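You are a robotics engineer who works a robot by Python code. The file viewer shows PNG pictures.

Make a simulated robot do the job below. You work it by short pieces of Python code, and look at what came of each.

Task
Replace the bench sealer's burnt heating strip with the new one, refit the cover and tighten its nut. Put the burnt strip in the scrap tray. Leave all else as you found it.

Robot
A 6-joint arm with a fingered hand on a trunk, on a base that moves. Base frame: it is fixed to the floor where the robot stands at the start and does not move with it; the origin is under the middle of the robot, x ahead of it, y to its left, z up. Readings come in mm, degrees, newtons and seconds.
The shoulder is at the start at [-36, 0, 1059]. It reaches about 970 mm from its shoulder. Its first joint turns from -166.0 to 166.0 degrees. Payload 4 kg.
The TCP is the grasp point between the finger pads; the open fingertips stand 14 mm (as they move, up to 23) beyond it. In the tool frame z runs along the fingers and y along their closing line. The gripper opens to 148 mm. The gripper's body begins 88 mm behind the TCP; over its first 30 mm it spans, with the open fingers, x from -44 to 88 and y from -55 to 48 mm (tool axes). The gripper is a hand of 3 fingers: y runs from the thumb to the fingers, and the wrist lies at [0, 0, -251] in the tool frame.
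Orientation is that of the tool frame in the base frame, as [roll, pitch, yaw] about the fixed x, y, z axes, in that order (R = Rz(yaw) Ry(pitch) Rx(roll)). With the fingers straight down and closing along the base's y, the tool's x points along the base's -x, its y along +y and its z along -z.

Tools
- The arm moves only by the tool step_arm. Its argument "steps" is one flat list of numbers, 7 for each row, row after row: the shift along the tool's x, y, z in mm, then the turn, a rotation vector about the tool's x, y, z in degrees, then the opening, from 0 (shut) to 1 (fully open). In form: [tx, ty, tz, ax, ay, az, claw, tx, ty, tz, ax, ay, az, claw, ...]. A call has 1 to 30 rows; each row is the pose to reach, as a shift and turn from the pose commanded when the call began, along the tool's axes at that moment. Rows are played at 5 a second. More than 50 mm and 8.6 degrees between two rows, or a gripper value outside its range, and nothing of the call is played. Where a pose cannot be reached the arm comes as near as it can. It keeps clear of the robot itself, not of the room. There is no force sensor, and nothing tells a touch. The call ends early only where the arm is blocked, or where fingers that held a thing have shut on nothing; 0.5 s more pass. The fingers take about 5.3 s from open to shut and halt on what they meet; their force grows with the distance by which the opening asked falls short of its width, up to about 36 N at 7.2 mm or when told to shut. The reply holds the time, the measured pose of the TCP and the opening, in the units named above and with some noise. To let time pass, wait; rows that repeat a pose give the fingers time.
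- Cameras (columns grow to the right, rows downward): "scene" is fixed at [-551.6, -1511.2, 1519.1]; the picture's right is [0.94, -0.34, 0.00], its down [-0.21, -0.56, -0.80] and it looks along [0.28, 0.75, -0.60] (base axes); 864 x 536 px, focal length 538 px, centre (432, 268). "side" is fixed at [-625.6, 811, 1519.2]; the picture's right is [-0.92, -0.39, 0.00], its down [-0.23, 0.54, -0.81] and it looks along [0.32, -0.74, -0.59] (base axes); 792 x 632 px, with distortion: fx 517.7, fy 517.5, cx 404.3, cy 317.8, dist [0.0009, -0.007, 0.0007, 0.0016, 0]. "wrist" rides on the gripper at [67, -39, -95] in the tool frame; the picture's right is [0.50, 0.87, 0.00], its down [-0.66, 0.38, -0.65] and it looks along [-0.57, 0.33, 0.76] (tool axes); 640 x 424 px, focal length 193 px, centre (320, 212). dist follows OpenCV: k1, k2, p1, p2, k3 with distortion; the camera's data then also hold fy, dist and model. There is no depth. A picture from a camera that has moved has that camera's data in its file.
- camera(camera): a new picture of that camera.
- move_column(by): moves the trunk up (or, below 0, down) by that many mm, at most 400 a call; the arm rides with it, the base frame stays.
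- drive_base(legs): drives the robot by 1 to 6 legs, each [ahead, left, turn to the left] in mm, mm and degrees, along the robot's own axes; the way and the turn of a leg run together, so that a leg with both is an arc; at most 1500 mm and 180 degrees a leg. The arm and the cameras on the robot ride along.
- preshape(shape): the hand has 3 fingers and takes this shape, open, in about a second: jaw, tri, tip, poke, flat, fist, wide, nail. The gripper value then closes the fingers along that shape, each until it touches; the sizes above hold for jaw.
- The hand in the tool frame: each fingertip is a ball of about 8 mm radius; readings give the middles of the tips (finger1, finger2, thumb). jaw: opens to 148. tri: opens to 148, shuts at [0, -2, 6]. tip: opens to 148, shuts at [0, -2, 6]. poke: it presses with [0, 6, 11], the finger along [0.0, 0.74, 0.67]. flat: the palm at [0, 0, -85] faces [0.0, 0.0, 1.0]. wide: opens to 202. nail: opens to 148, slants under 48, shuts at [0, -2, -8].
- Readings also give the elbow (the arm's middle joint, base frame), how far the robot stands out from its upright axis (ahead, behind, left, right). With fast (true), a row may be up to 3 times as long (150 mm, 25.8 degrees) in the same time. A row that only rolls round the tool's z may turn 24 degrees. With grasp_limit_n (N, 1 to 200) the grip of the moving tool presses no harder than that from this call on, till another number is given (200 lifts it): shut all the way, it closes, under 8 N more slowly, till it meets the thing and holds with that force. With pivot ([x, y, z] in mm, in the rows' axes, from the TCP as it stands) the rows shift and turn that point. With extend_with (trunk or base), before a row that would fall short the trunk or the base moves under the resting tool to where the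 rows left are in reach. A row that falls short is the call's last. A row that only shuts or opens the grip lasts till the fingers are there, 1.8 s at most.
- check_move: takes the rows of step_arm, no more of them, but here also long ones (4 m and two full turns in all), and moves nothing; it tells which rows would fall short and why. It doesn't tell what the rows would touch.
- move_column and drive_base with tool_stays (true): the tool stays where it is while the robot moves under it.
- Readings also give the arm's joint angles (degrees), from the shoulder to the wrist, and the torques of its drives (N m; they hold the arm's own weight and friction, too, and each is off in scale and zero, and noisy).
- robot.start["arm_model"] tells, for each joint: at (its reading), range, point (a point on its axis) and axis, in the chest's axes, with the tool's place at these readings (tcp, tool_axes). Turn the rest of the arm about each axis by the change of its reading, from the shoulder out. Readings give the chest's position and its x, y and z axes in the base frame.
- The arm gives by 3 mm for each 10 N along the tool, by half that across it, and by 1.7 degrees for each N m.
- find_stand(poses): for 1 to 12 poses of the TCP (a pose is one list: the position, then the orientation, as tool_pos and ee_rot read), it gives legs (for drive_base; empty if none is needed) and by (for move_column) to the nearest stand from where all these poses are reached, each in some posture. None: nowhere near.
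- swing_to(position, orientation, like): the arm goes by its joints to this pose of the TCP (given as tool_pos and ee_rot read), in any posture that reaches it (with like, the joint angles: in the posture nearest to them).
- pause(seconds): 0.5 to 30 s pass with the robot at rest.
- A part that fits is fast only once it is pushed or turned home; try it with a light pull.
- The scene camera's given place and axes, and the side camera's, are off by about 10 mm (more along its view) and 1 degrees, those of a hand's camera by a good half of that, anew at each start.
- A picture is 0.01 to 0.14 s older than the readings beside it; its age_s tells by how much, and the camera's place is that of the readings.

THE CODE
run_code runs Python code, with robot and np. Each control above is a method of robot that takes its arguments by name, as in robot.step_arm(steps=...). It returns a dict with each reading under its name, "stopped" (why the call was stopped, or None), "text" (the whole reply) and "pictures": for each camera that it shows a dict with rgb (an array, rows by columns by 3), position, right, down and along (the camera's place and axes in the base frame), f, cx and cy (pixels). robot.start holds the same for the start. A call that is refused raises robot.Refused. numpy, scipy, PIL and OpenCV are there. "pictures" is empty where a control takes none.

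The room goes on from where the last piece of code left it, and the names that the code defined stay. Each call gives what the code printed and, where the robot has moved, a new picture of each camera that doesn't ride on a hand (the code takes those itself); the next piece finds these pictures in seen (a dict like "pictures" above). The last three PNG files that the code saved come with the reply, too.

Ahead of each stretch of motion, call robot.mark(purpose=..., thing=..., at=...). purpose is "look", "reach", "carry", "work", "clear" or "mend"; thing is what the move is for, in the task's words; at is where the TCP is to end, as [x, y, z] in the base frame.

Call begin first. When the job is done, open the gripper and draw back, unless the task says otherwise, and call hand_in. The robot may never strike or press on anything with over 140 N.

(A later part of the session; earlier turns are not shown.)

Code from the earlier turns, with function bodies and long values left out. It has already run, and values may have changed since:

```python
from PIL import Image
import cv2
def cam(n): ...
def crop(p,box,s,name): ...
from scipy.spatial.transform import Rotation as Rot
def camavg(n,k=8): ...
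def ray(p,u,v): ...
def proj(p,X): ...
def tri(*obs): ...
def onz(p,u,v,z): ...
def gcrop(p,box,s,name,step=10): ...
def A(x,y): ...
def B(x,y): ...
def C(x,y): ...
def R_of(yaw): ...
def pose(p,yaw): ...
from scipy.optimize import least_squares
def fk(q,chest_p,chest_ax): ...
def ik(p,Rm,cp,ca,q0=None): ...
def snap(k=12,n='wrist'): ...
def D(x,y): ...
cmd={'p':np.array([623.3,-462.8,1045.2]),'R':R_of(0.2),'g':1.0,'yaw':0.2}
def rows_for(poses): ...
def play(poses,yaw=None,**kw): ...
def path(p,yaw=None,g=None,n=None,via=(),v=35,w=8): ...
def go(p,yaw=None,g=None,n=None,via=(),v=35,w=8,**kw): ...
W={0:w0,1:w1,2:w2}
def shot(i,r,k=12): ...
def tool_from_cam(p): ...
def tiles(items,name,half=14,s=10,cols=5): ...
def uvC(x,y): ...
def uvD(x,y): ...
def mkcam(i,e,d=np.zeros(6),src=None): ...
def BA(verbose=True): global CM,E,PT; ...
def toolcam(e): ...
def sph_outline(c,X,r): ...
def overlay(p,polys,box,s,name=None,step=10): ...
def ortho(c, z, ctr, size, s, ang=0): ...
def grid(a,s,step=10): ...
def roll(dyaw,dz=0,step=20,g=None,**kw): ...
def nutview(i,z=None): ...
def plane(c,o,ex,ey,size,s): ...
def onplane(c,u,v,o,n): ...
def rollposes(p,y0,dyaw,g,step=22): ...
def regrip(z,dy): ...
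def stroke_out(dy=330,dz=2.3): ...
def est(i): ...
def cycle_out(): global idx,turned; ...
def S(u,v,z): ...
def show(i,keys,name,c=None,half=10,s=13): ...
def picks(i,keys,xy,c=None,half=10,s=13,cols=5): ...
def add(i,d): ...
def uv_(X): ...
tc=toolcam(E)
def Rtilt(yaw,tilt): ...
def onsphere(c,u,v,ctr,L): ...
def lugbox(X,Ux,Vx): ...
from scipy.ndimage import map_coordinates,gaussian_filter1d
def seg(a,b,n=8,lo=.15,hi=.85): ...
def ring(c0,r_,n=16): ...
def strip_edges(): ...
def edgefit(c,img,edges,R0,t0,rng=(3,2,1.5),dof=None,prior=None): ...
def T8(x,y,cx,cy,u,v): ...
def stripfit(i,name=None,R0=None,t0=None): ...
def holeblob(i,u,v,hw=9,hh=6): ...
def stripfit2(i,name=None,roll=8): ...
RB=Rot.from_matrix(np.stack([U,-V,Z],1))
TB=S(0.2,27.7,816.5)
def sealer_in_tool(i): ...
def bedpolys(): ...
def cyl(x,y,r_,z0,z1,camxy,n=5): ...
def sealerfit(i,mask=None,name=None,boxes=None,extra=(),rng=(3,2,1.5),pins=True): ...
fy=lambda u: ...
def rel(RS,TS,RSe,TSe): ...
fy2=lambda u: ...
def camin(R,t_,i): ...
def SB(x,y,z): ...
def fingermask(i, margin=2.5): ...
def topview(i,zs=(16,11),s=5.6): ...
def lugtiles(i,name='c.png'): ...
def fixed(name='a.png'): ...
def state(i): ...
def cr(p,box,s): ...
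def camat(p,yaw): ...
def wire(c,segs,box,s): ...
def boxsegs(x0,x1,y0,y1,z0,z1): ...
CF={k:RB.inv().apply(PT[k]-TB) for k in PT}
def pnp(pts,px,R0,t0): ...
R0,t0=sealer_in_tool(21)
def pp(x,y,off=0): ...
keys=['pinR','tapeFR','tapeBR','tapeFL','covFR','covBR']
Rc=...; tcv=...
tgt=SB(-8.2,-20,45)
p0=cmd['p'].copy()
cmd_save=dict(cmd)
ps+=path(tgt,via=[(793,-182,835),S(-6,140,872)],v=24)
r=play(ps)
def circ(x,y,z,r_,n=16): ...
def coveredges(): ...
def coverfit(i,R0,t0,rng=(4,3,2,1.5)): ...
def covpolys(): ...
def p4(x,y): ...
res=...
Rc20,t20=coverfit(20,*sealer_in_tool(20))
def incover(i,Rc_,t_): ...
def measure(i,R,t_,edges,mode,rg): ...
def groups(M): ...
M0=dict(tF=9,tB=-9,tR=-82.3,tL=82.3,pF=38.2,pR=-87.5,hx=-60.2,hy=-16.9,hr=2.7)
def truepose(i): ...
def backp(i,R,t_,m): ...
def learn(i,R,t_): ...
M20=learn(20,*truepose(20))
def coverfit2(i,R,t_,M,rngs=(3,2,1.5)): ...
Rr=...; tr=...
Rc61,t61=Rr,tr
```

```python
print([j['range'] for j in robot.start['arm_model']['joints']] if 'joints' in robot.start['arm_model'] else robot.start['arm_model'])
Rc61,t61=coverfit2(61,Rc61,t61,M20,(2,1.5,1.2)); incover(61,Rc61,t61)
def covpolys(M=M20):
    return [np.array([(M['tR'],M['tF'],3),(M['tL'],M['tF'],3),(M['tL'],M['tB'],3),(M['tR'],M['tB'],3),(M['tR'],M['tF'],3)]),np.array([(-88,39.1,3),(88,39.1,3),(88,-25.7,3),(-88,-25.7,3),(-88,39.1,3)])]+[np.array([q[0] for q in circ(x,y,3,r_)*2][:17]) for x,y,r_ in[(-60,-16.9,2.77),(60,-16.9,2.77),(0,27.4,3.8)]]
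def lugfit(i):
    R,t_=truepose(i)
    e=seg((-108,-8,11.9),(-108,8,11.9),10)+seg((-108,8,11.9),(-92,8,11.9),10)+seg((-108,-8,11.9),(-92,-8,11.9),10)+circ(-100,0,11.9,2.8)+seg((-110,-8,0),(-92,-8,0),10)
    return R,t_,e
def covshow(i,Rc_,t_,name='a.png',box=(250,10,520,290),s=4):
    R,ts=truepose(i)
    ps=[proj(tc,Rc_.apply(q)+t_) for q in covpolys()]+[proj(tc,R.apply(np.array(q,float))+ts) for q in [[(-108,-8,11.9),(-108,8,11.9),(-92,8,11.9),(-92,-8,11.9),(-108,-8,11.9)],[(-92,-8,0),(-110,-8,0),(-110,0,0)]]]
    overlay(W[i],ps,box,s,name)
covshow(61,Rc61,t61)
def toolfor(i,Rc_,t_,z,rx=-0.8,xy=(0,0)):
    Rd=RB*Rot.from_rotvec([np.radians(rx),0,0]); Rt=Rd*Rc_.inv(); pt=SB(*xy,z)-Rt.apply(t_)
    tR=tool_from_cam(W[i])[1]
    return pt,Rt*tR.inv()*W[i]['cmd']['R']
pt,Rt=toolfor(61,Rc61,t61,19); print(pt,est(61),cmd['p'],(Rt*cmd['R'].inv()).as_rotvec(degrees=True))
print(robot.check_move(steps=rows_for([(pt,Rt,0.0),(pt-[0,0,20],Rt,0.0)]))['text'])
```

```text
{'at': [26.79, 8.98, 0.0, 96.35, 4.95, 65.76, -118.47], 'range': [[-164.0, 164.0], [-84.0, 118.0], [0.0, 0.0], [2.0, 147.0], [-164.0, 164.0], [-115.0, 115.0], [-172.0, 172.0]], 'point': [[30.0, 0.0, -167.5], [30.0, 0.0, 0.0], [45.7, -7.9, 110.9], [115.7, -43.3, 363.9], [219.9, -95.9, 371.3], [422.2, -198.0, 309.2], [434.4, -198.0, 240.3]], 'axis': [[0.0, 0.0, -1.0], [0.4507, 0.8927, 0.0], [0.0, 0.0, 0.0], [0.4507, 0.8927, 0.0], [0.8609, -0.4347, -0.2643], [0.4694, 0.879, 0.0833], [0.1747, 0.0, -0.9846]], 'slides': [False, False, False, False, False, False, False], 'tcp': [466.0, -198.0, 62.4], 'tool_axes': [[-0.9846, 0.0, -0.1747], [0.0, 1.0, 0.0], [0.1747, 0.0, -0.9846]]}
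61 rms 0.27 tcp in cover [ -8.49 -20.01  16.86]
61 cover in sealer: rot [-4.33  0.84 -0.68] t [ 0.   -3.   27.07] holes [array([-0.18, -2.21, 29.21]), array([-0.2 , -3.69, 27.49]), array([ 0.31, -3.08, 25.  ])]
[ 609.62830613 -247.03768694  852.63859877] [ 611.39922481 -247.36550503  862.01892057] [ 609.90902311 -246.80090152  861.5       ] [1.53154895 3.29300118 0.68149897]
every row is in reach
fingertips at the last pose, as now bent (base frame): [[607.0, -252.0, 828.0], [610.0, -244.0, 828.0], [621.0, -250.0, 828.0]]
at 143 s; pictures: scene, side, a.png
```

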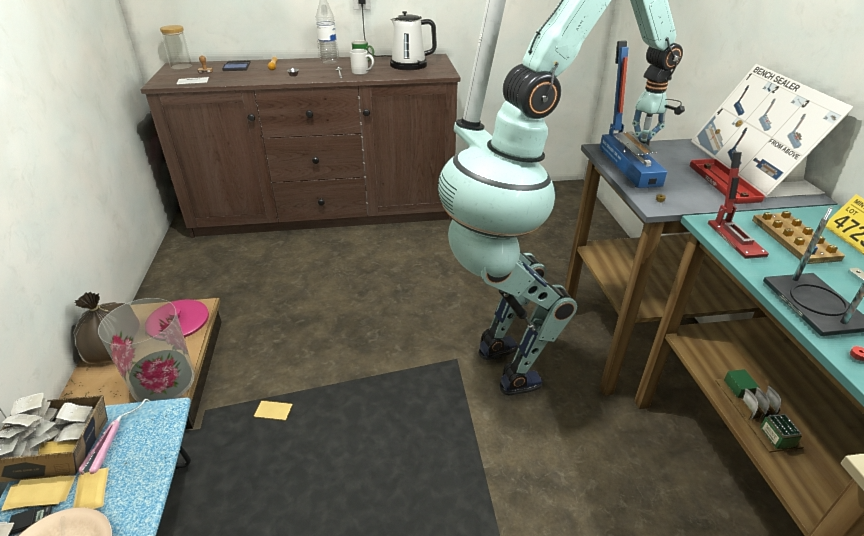

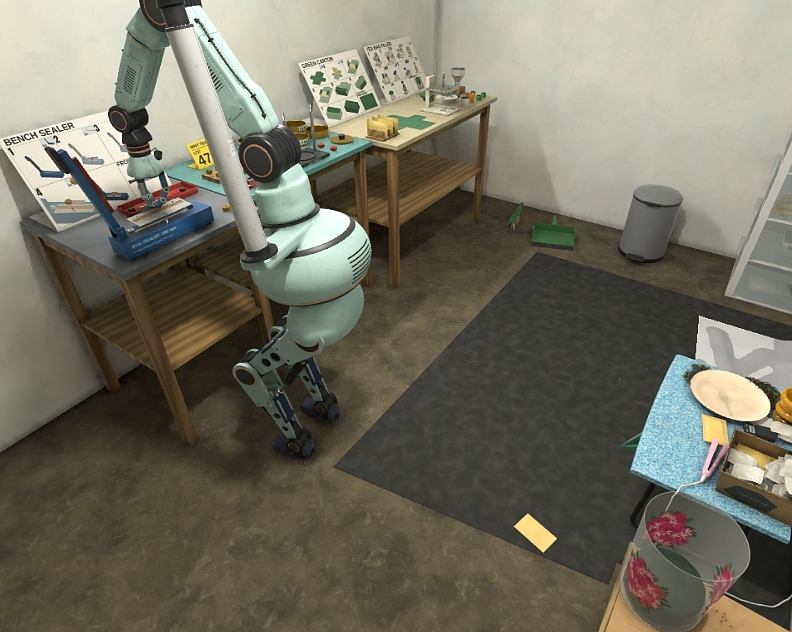

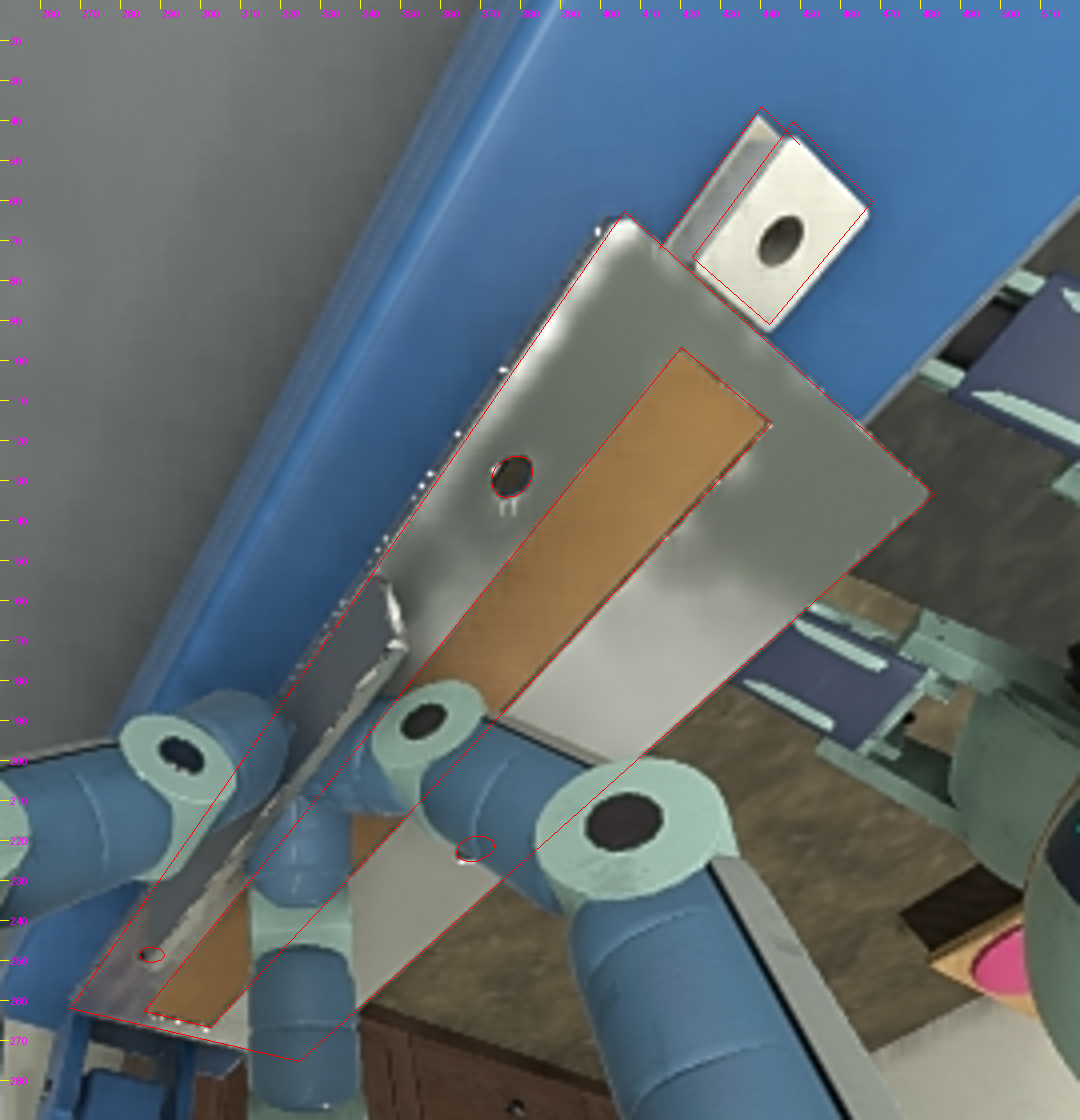

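```python
pc=pt-[1.0,-0.5,0.3]
from scipy.spatial.transform import Slerp
sl=Slerp([0,1],Rot.concatenate([cmd['R'],Rt]))
r=play([(cmd['p']+(pc-cmd['p'])*np.array([.6,.6,.4]),sl(.6),0.0),(pc,Rt,0.0)])
shot(62,r); Rc62,t62=coverfit2(62,Rc61,t61,M20,(3,2,1.5,1.2)); incover(62,Rc62,t62); print(est(62)-cmd['p']); covshow(62,Rc62,t62); fixed('b.png')
```

```text
t 143.9 stopped None pos [609.2, -247.7, 852.8] err [ 0.6 -1.2  0.5] rerr [ 0.04 -0.04  0.14] grip 8.4
  q [-1.7, 19.1, 0.0, 116.7, 2.2, 37.4, -169.1] tau [0.51, -17.53, -0.75, -5.0, 0.19, 0.06, -0.02] tips [[4.4, 2.7, 3.1], [-4.0, 0.9, 4.5], [0.1, -11.1, 2.5]]
62 rms 0.23 tcp in cover [ -8.5  -20.03  16.67]
62 cover in sealer: rot [-1.    0.06  0.34] t [-0.32  0.03 19.21] holes [array([-0.22, -0.32, 19.57]), array([-0.23,  0.39, 19.44]), array([-0.49,  0.03, 18.73])]
[ 0.93794712 -0.69540625  0.40204505]
at 144 s; pictures: scene, side, a.png, b.png
```

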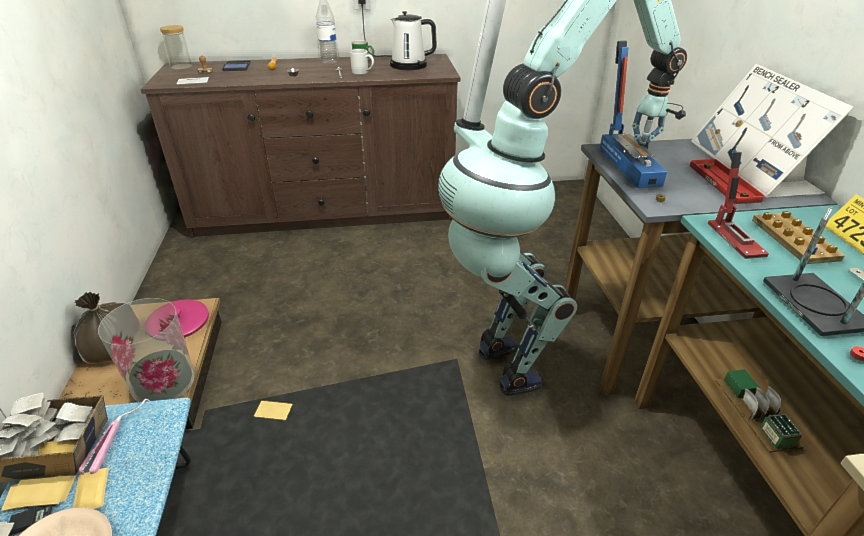

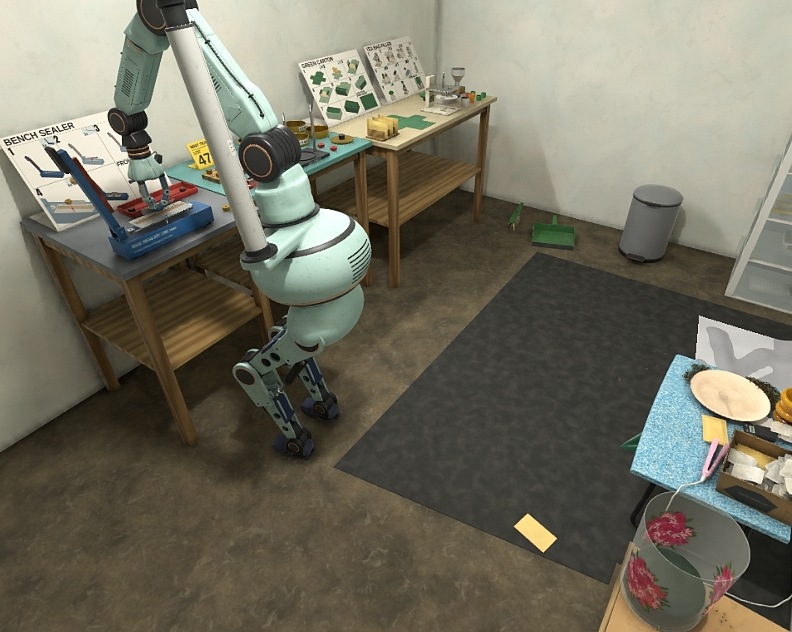

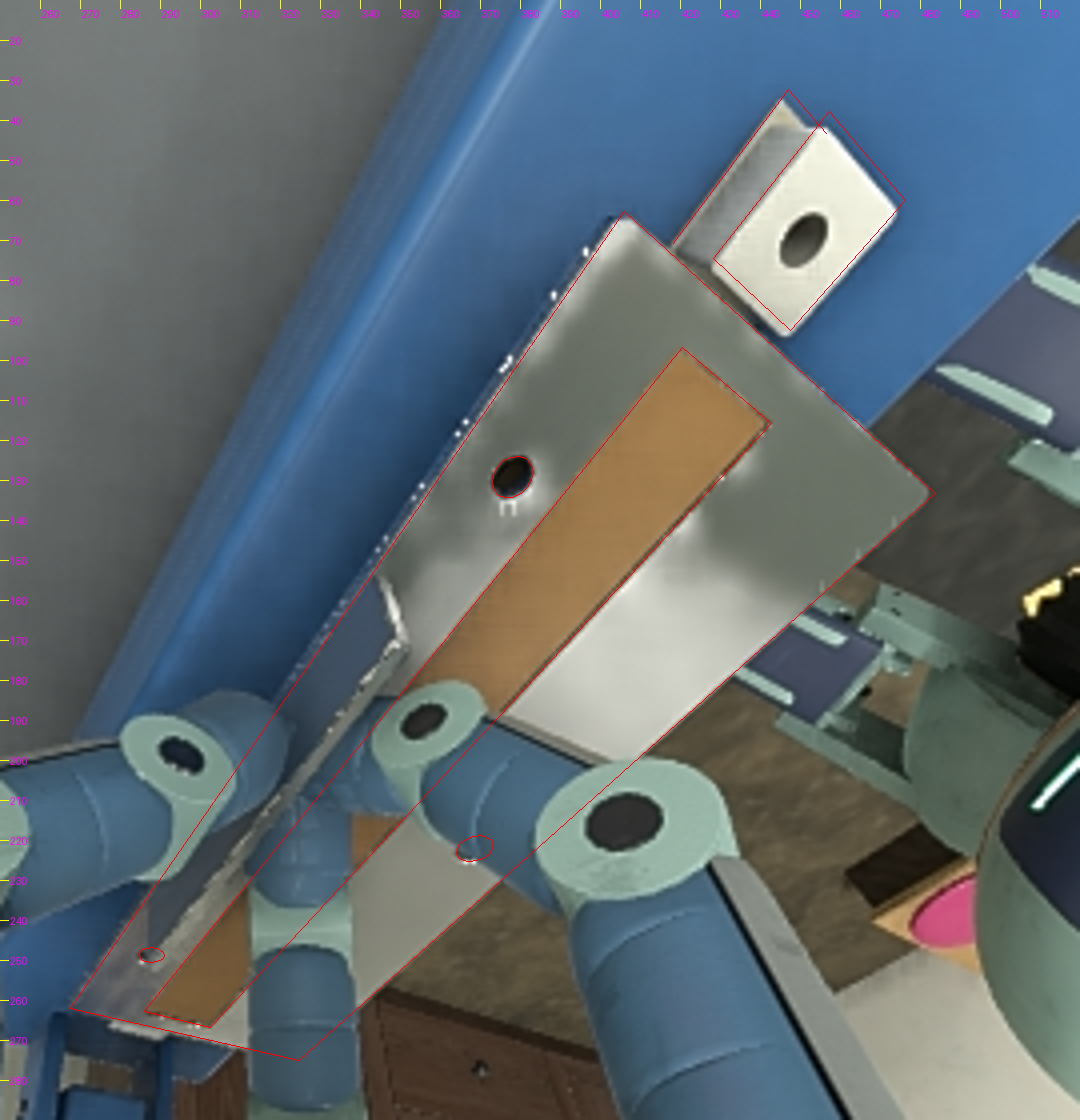

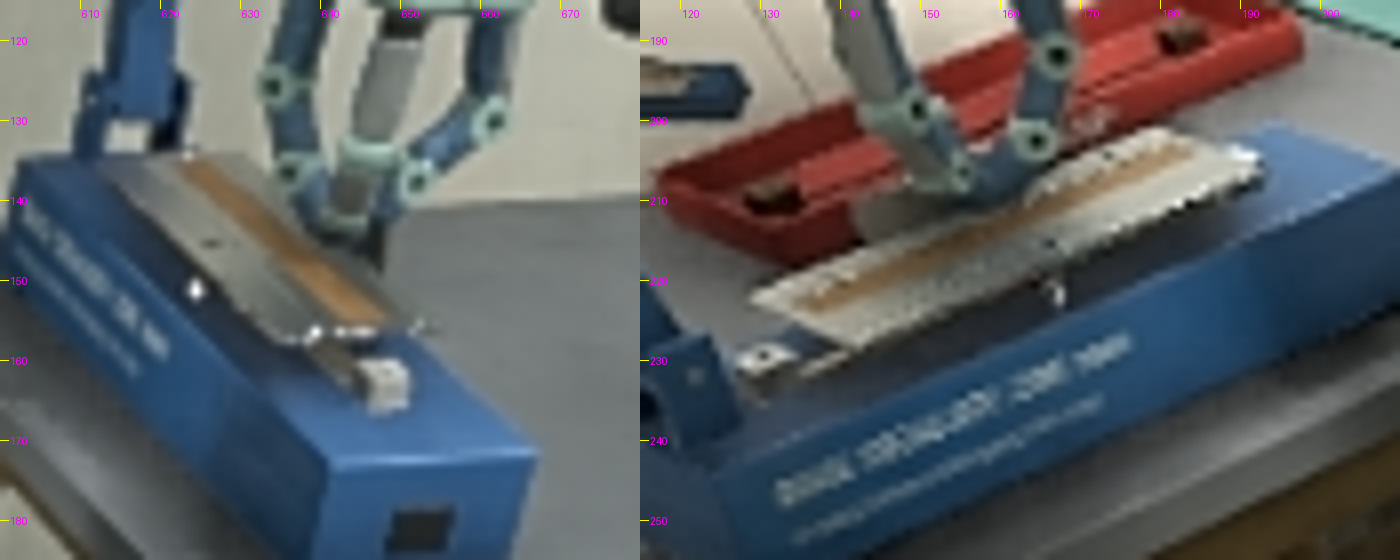

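```python
it=[]
for i in (20,21,22,61,62):
    R,ts=truepose(i); it.append((f'{i} bed',W[i],*proj(tc,R.apply([-110,-8,0])+ts)))
for i in (20,21,22,61,62):
    R,ts=truepose(i); it.append((f'{i} lug',W[i],*proj(tc,R.apply([-100,0,11.7])+ts)))
tiles(it,'a.png',half=10,s=13)
R,ts=truepose(62)
for d in np.eye(3): print(proj(tc,R.apply(np.array([-110,-8,0])+d)+ts)-proj(tc,R.apply([-110,-8,0])+ts))
```

```text
[-1.76336736  2.35046193]
[1.21378504 1.38750133]
[1.08585508 0.0210279 ]
at 144 s; pictures: a.png
```

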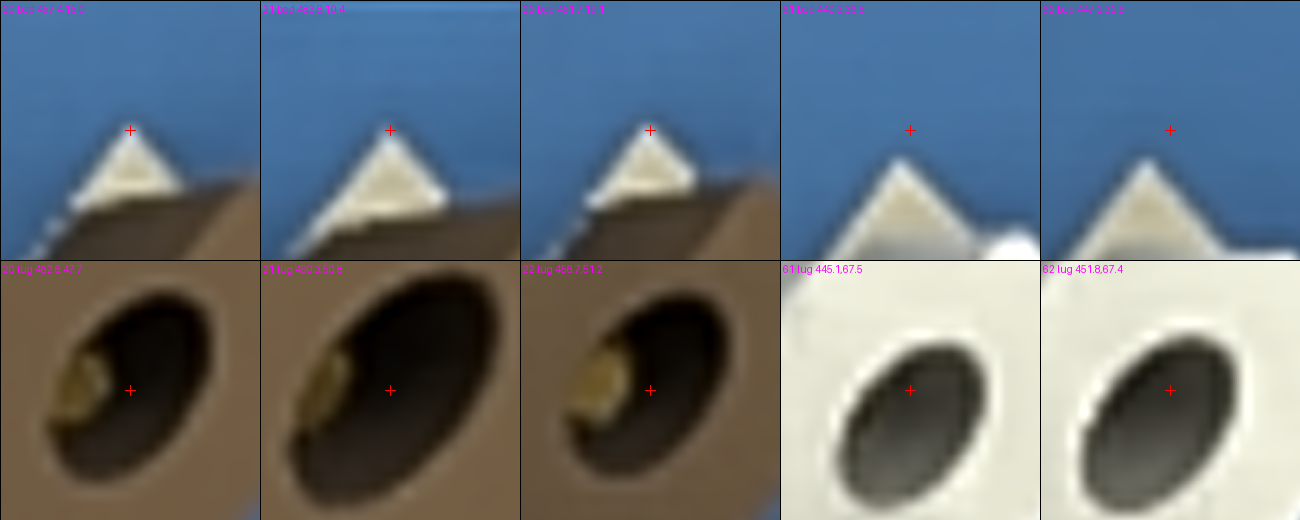

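```python
out=[]
for i,x in ((20,-100),(61,-99),(62,-99),(58,-99.3),(58,100.3)):
    R,ts=truepose(i); u,v=proj(tc,R.apply([x,0,11.7])+ts); s=14;half=10
    M=np.array([[1/s,0,u-half-.5+.5/s],[0,1/s,v-half-.5+.5/s]])
    t=cv2.warpAffine(W[i]['img'].astype(np.float32),M,(2*half*s,)*2,flags=cv2.INTER_CUBIC|cv2.WARP_INVERSE_MAP)
    g=t.mean(-1,keepdims=True)
    out.append(np.vstack([np.clip(t*2.6,0,255),np.clip((g+(t-g)*5)*2.2,0,255)]).astype(np.uint8))
Image.fromarray(np.hstack(out)).save('a.png')
for i in range(25,58):
    try: print(i,np.round(RB.inv().apply(est(i)-TB),0),W[i]['cmd']['yaw'],end=' | ')
    except Exception as e: pass
```

```text
25 [-98.   0.  36.] -11.599999999999994 | 26 [-102.    1.   13.] -11.599999999999994 | 27 [-97.  -0.  13.] -11.599999999999994 | 28 [-97.   0.  13.] -11.599999999999994 | 29 [-96.  -0.  15.] -11.599999999999994 | 30 [-96.   0.  16.] -11.599999999999994 | 31 [-96.   0.  21.] -11.599999999999994 | 32 [-97.   0.  23.] -11.599999999999994 | 33 [-95.   0.  22.] -9.999999999999995 | 34 [-3.  2. 58.] 78.4 | 35 [-3.  2. 58.] 78.4 | 36 [-1. -4. 15.] 74.05 | 37 [-1. -5.  2.] 74.05 | 38 [-0. -5. -0.] 74.05 | 39 [-1. -5. -1.] 74.05 | 40 [ 1. -5. -2.] 74.05 | 41 [-1. -4.  2.] 74.05 | 42 [ 1. -5.  7.] 74.05 | 43 [-143. -253.  -13.] -102.4 | 44 [-143. -249.  -51.] -102 | 45 [-143. -250.  -30.] -102 | 46 [-124. -130.  -47.] -39.1282226422516 | 47 [-122. -131.  -57.] -39.1282226422516 | 48 [-122. -130.  -57.] -39.1282226422516 | 49 [-122. -130.  -50.] -39.1282226422516 | 50 [-0.  5. 34.] -40.49999999999999 | 51 [ 2.  6. 10.] -38.99999999999999 | 53 [20. -4. 14.] -41.3 | 54 [20. -3.  1.] -41.3 | 55 [19. -2.  1.] -41.3 | 56 [ 1.  6. 10.] -41.3 | 57 [ 1. 12.  7.] -41.3 |
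at 144 s; pictures: a.png
```

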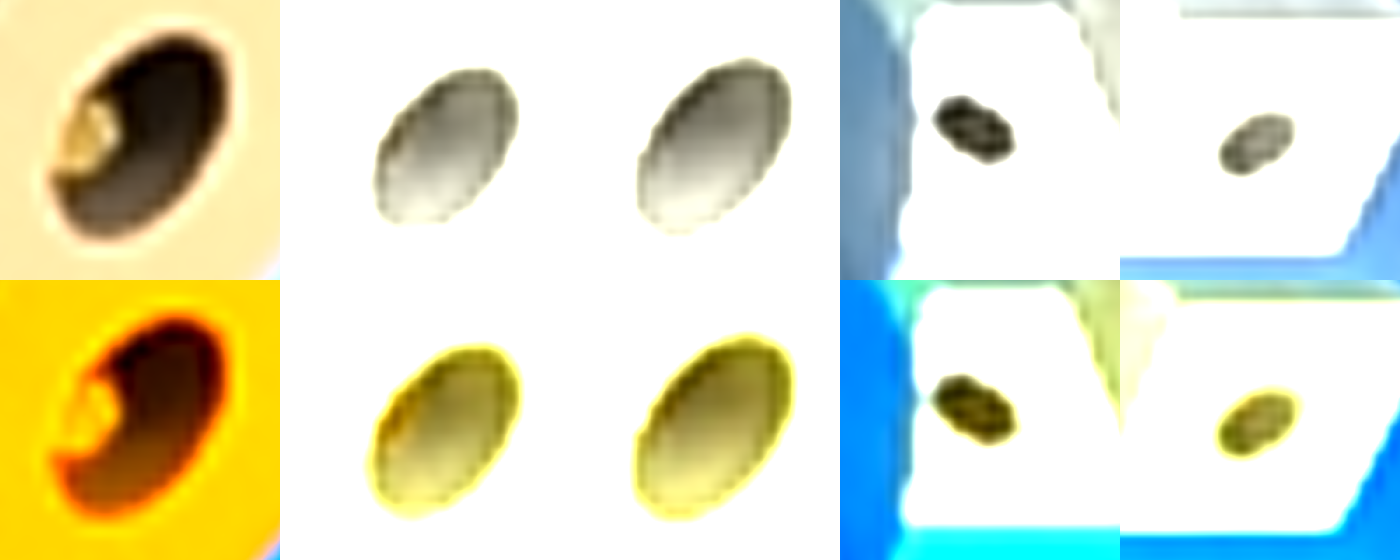

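```python
Ux=RB.apply([1,0,0]); Yx=RB.apply([0,1,0])
Rn=Rot.from_rotvec([0,0,np.radians(-.25)])*cmd['R']; p0=cmd['p']+1.2*Ux
r=play([(p0-[0,0,1],Rn,0.0),(p0-[0,0,4],Rn,0.0),(p0-[0,0,8],Rn,0.0),(p0-[0,0,12.3],Rn,0.0)])
shot(63,r); Rc63,t63=coverfit2(63,Rc62,t62,M20,(3,2,1.5,1.2)); incover(63,Rc63,t63); print(est(63)-cmd['p']); covshow(63,Rc63,t63); fixed('b.png')
```

```text
t 145.2 stopped None pos [608.8, -246.4, 840.2] err [-0.1 -1.   0.2] rerr [ 0.03 -0.04 -0.11] grip 8.4
  q [-1.9, 20.7, 0.0, 116.9, 2.2, 35.6, -168.5] tau [0.53, -17.11, -0.71, -4.28, 0.04, -0.1, -0.01] tips [[4.4, 2.7, 3.1], [-4.0, 0.9, 4.5], [0.1, -11.1, 2.5]]
63 rms 0.27 tcp in cover [ -8.55 -20.02  16.63]
63 cover in sealer: rot [-1.33  0.   -0.24] t [1.44 0.38 6.  ] holes [array([1.37, 0.64, 6.4 ]), array([1.37, 0.14, 6.39]), array([1.56, 0.37, 5.36])]
[ 0.4656744  -0.29430139 -0.44527608]
at 145 s; pictures: scene, side, a.png, b.png
```

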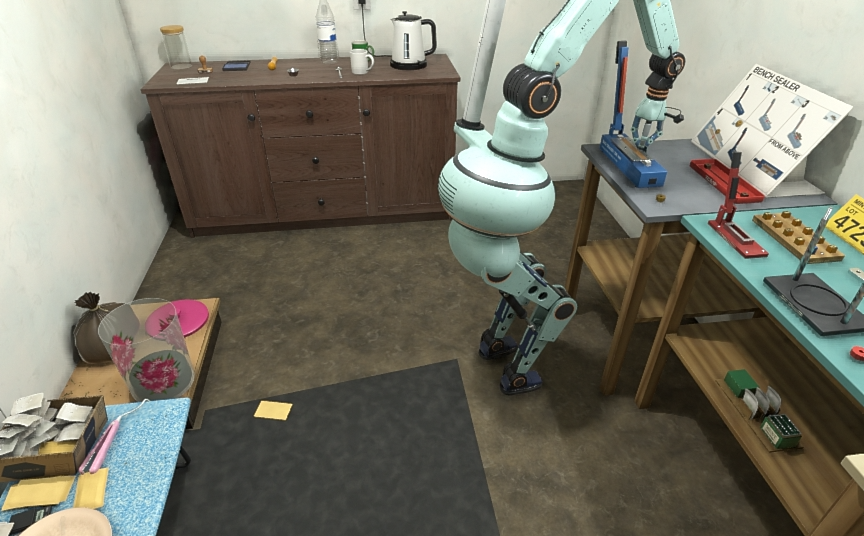

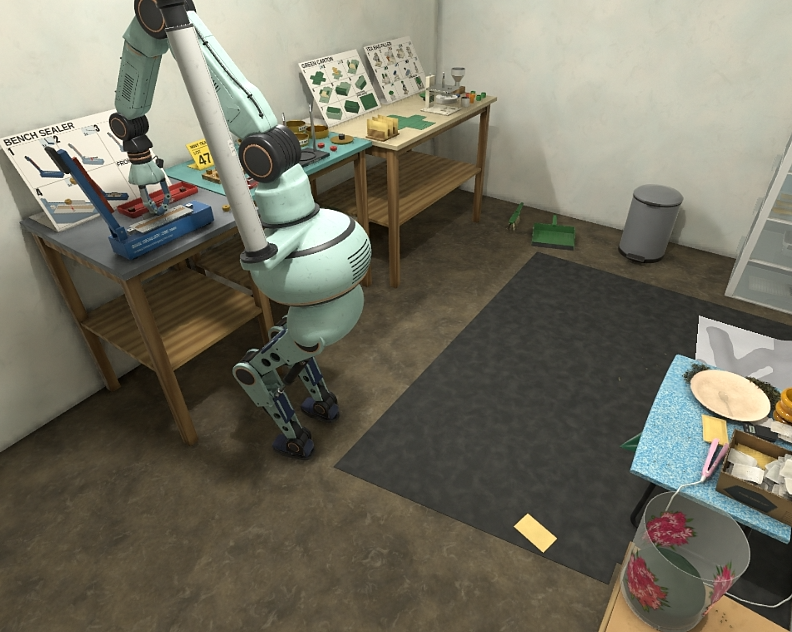

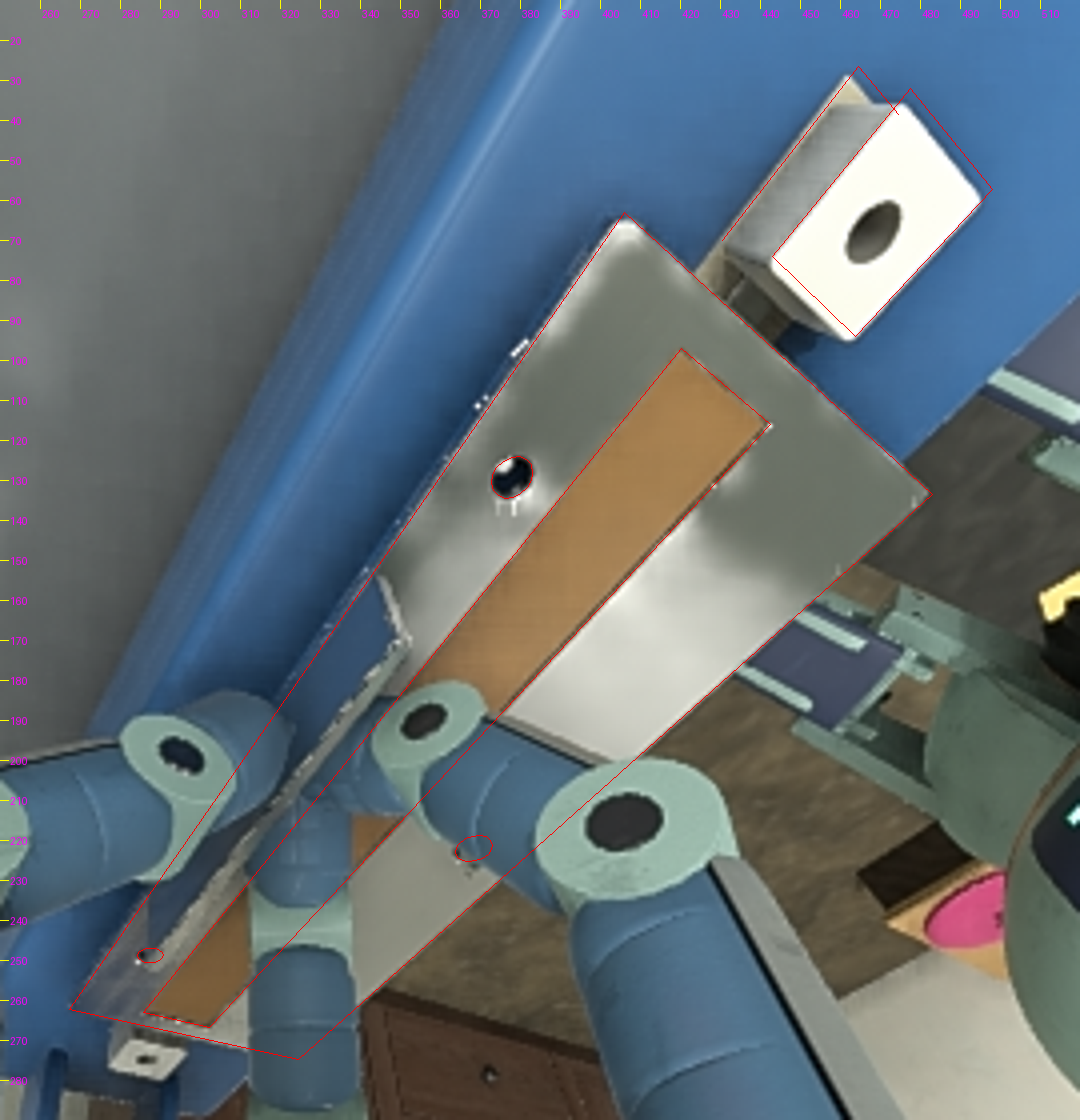

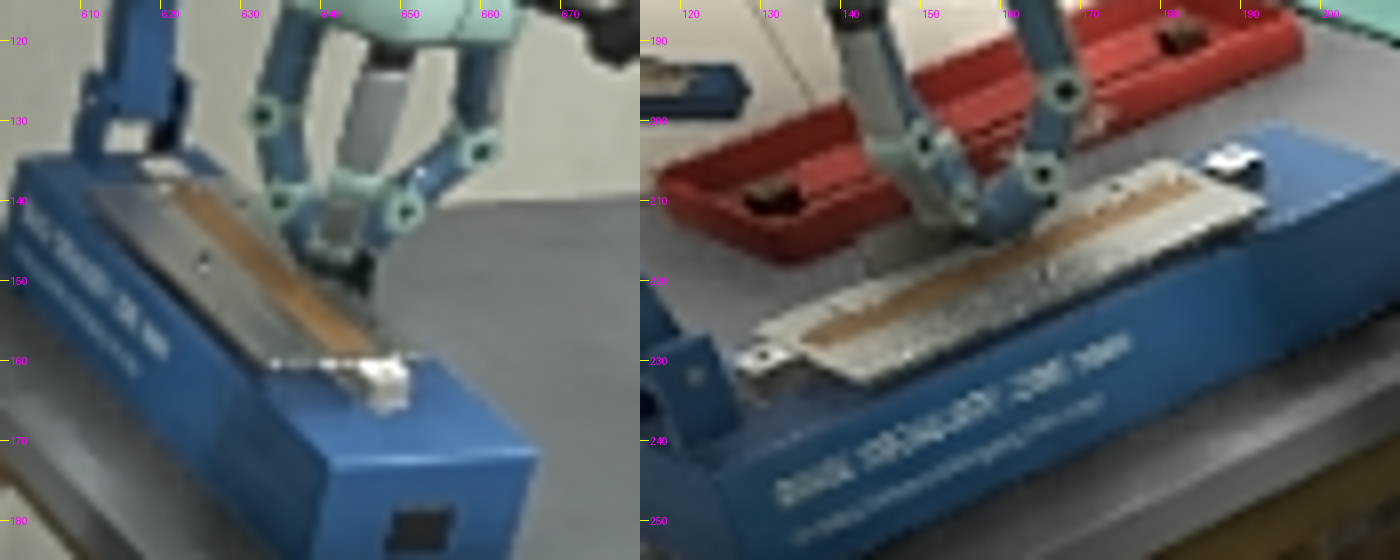

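```python
p0=cmd['p']-0.5*Yx-0.2*Ux
Rn=Rot.from_rotvec(np.radians(0.6)*Ux)*cmd['R']
r=play([(p0-[0,0,1.5],cmd['R'],0.0),(p0-[0,0,4],cmd['R'],0.0),(p0-[0,0,6.8],Rn,0.0)])
shot(64,r); Rc64,t64=coverfit2(64,Rc63,t63,M20,(3,2,1.5,1.2)); incover(64,Rc64,t64); print(est(64)-cmd['p']); covshow(64,Rc64,t64); fixed('b.png')
```

```text
t 146.0 stopped None pos [610.0, -248.2, 831.6] err [ 0.7 -2.5 -1.6] rerr [ 0.01 -0.13 -0.2 ] grip 8.4
  q [-1.6, 21.8, 0.0, 116.5, 2.6, 35.4, -169.1] tau [0.79, -17.73, -1.02, -4.6, 0.2, -0.02, -0.05] tips [[4.4, 2.7, 3.1], [-4.0, 0.9, 4.5], [0.1, -11.1, 2.5]]
64 rms 0.29 tcp in cover [ -8.6  -19.92  16.3 ]
64 cover in sealer: rot [ 0.11  0.1  -0.13] t [-0.06 -0.22 -0.66] holes [array([-0.1 , -0.09, -0.58]), array([-0.1 , -0.35, -0.8 ]), array([-0.  , -0.22, -0.61])]
[ 0.64089497 -1.63810674 -1.11409357]
at 146 s; pictures: scene, side, a.png, b.png
```

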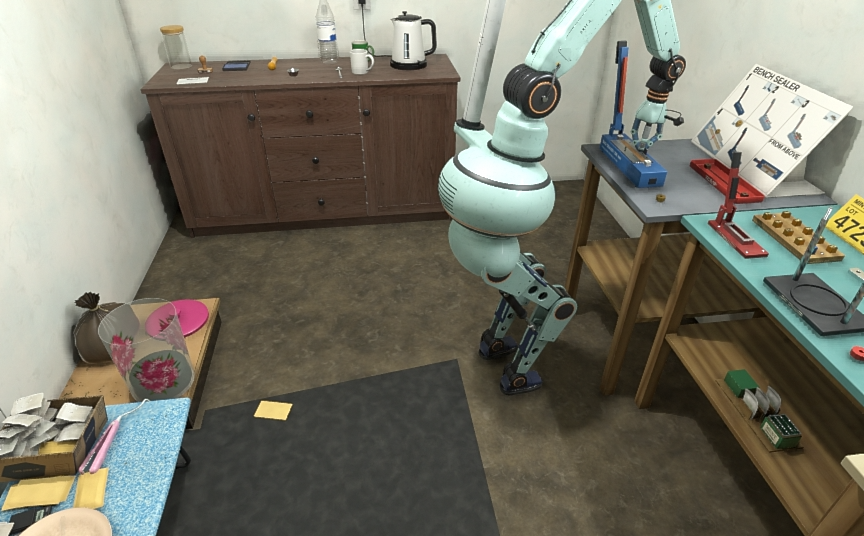

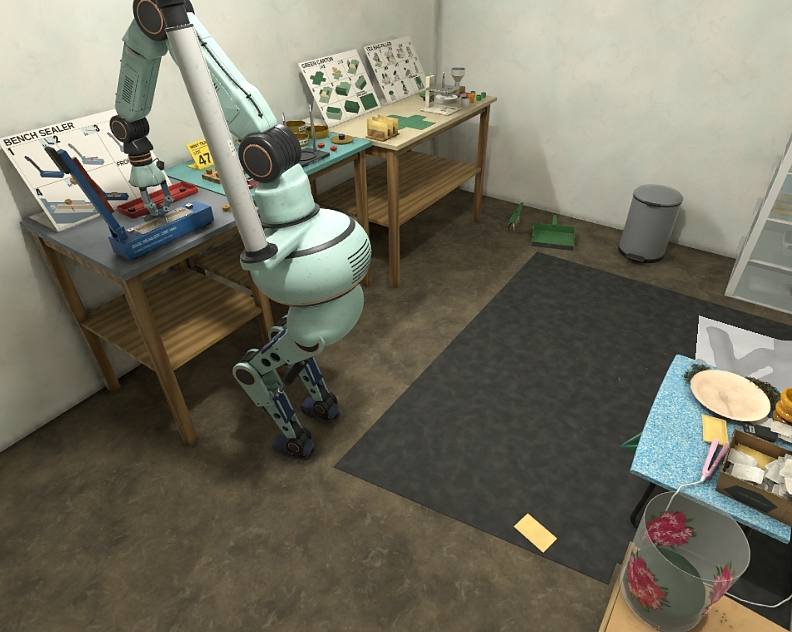

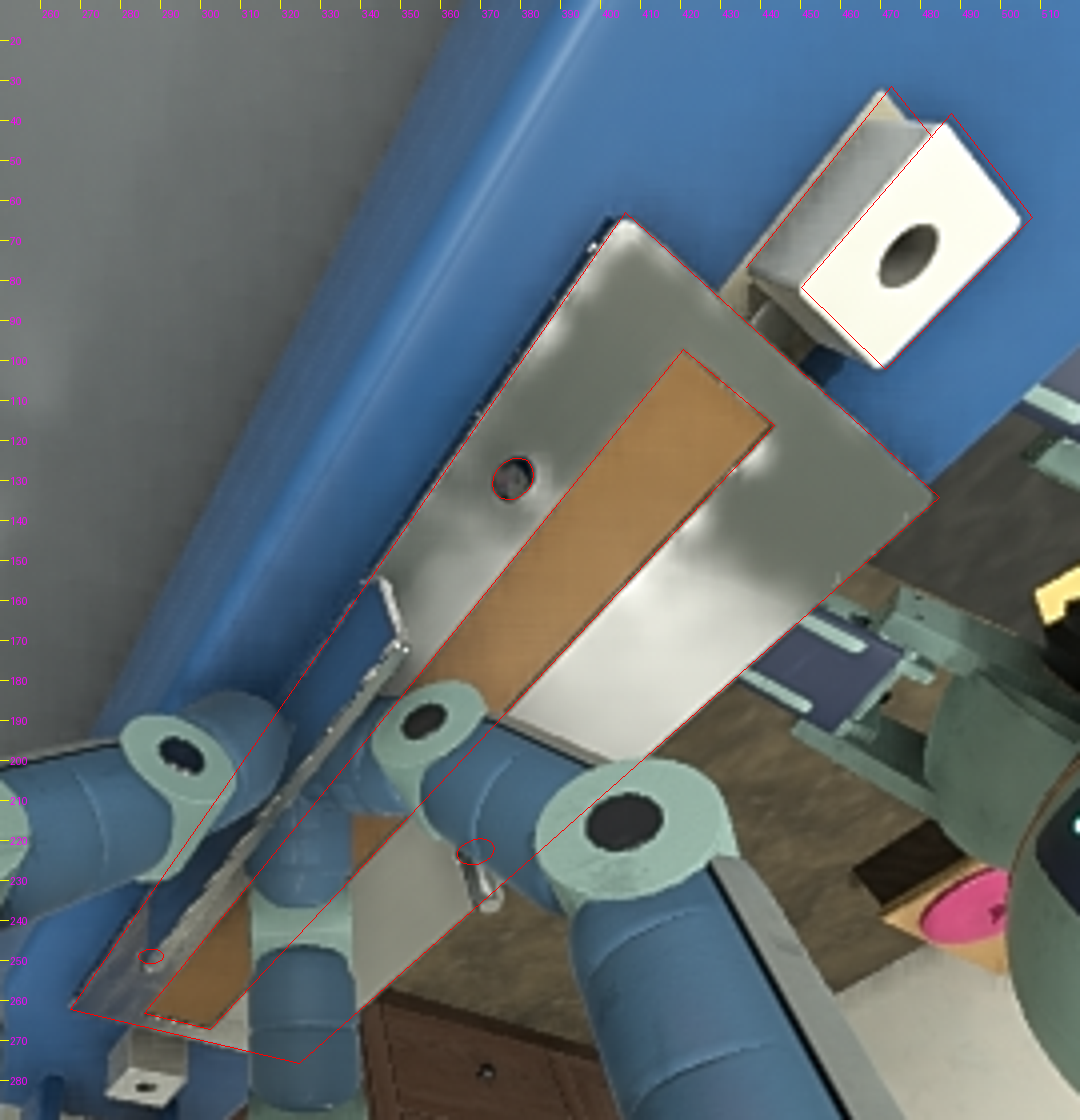

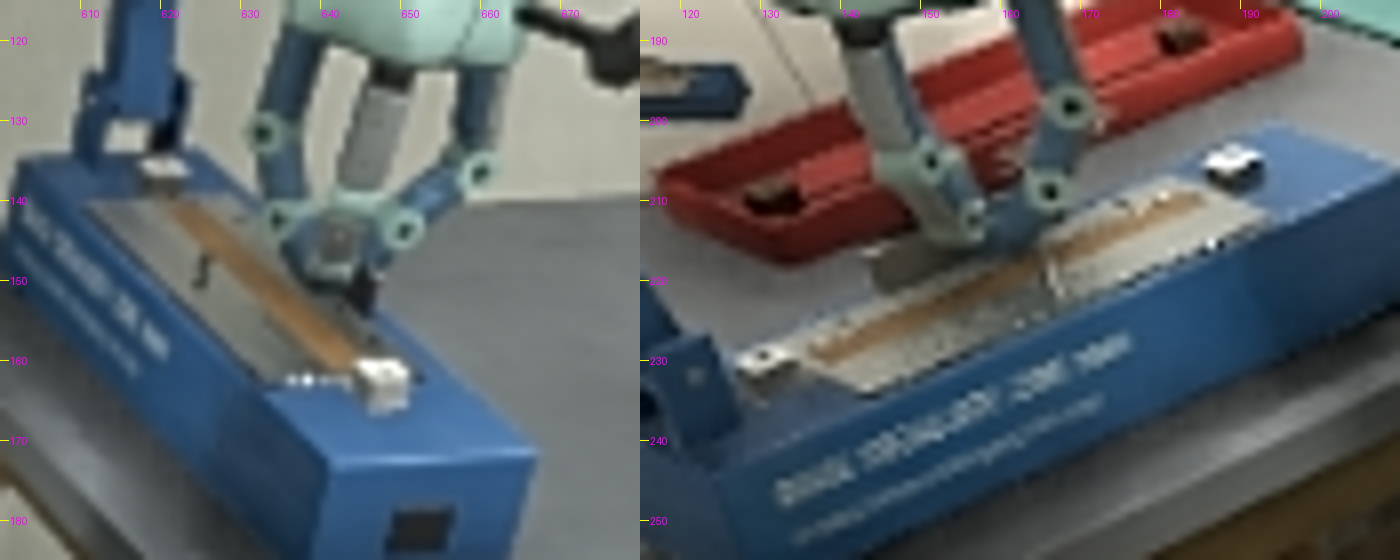

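```python
p0=cmd['p'].copy(); Rn=cmd['R']
robot.mark(purpose='clear',thing='cover',at=(p0+[0,0,28]).round(1).tolist())
sl=Slerp([0,1],Rot.concatenate([Rn,R_of(78)]))
r=play([(p0,Rn,0.13),(p0+[0,0,12],sl(.4),0.17),(p0+[0,0,28],sl(1),0.2)],yaw=78)
shot(65,r); Rc65,t65=coverfit2(65,*truepose(65),M20,(4,3,2,1.5,1.2)); Rs,ts=incover(65,Rc65,t65); covshow(65,Rc65,t65)
ok=abs(ts[2])<1.5 and np.abs(Rs.as_rotvec(degrees=True)).max()<1
print(ok)
for i in range(14,20): print(i,est(i).round(1),W[i]['cmd']['p'].round(1),W[i]['cmd']['yaw'],W[i]['cmd']['g'],W[i]['r']['grip_width'],W[i]['r']['fingertips'])
if ok:
    robot.mark(purpose='reach',thing='nut',at=[537.4,-453.3,776.0])
    r=go([537.2,-453.3,803],20,0.25,via=[(603,-270,878),(537.2,-453.3,872)],v=26)
    shot(66,r); print(est(66),est(19))
    Image.fromarray(np.hstack([np.array(overlay(W[i],[],(260,130,390,260),5)) for i in (19,66)])).save('b.png')
```

```text
t 147.7 stopped None pos [609.8, -247.0, 860.0] err [ 0.5 -1.3 -1.2] rerr [-0.08  0.12 -0.1 ] grip 29.4
  q [-2.9, 16.9, 0.0, 119.1, -1.1, 34.2, -163.9] tau [0.48, -15.56, -0.77, -4.85, 0.06, -0.03, -0.04] tips [[18.6, 9.9, 6.2], [-18.6, 11.5, 5.7], [0.2, -23.4, 6.1]]
65 rms 0.27 tcp in cover [ -7.64 -19.14  43.58]
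65 cover in sealer: rot [ 0.18  0.13 -0.25] t [ 0.16 -0.2  -0.4 ] holes [array([ 0.08,  0.06, -0.32]), array([ 0.08, -0.46, -0.59]), array([ 0.27, -0.2 , -0.32])]
True
14 [ 565.1 -229.9  840.1] [ 564.8 -228.4  841.6] 80 0.0 21.3 [[14.2, 8.2, 4.8], [-14.9, 9.3, 5.0], [-0.2, -16.9, 5.9]]
15 [ 564. -230.  839.] [ 564.8 -228.4  839.4] -250 0.0 23.3 [[14.2, 8.2, 4.8], [-14.7, 8.0, 5.5], [-0.6, -18.9, 4.3]]
16 [ 564.9 -229.3  842.3] [ 564.8 -228.4  842.7] 80 0.0 23.0 [[14.8, 9.1, 5.4], [-14.2, 8.6, 4.2], [-0.2, -18.0, 3.9]]
17 [ 565.7 -231.1  857.2] [ 564.8 -228.4  858. ] 80 0.0 22.9 [[14.8, 9.1, 5.4], [-14.2, 8.6, 4.2], [-0.1, -17.7, 5.0]]
18 [ 537.4 -452.6  775.9] [ 537. -452.  776.] 20 0.0 23.0 [[13.5, 9.1, 4.9], [-13.6, 7.9, 4.6], [-0.2, -18.3, 3.7]]
19 [ 537.6 -453.5  805.2] [ 537. -452.  806.] 20 0.25 36.9 [[22.7, 13.8, 6.9], [-23.1, 13.4, 5.8], [0.3, -27.2, 6.0]]
t 151.0 stopped None pos [538.2, -453.9, 803.9] err [ 1.  -0.6  0.9] rerr [ 0.22 -0.03  0.  ] grip 37.2
  q [28.1, 23.1, 0.0, 124.8, 12.3, 23.9, -149.0] tau [1.73, -16.11, -0.68, -3.53, -0.01, -0.03, -0.01] tips [[23.0, 13.1, 5.7], [-23.7, 13.1, 6.3], [0.0, -26.1, 6.5]]
[ 538.17447459 -453.38207874  803.78722017] [ 537.5681597  -453.46679698  805.2405836 ]
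at 151 s; pictures: scene, side, a.png, b.png
```

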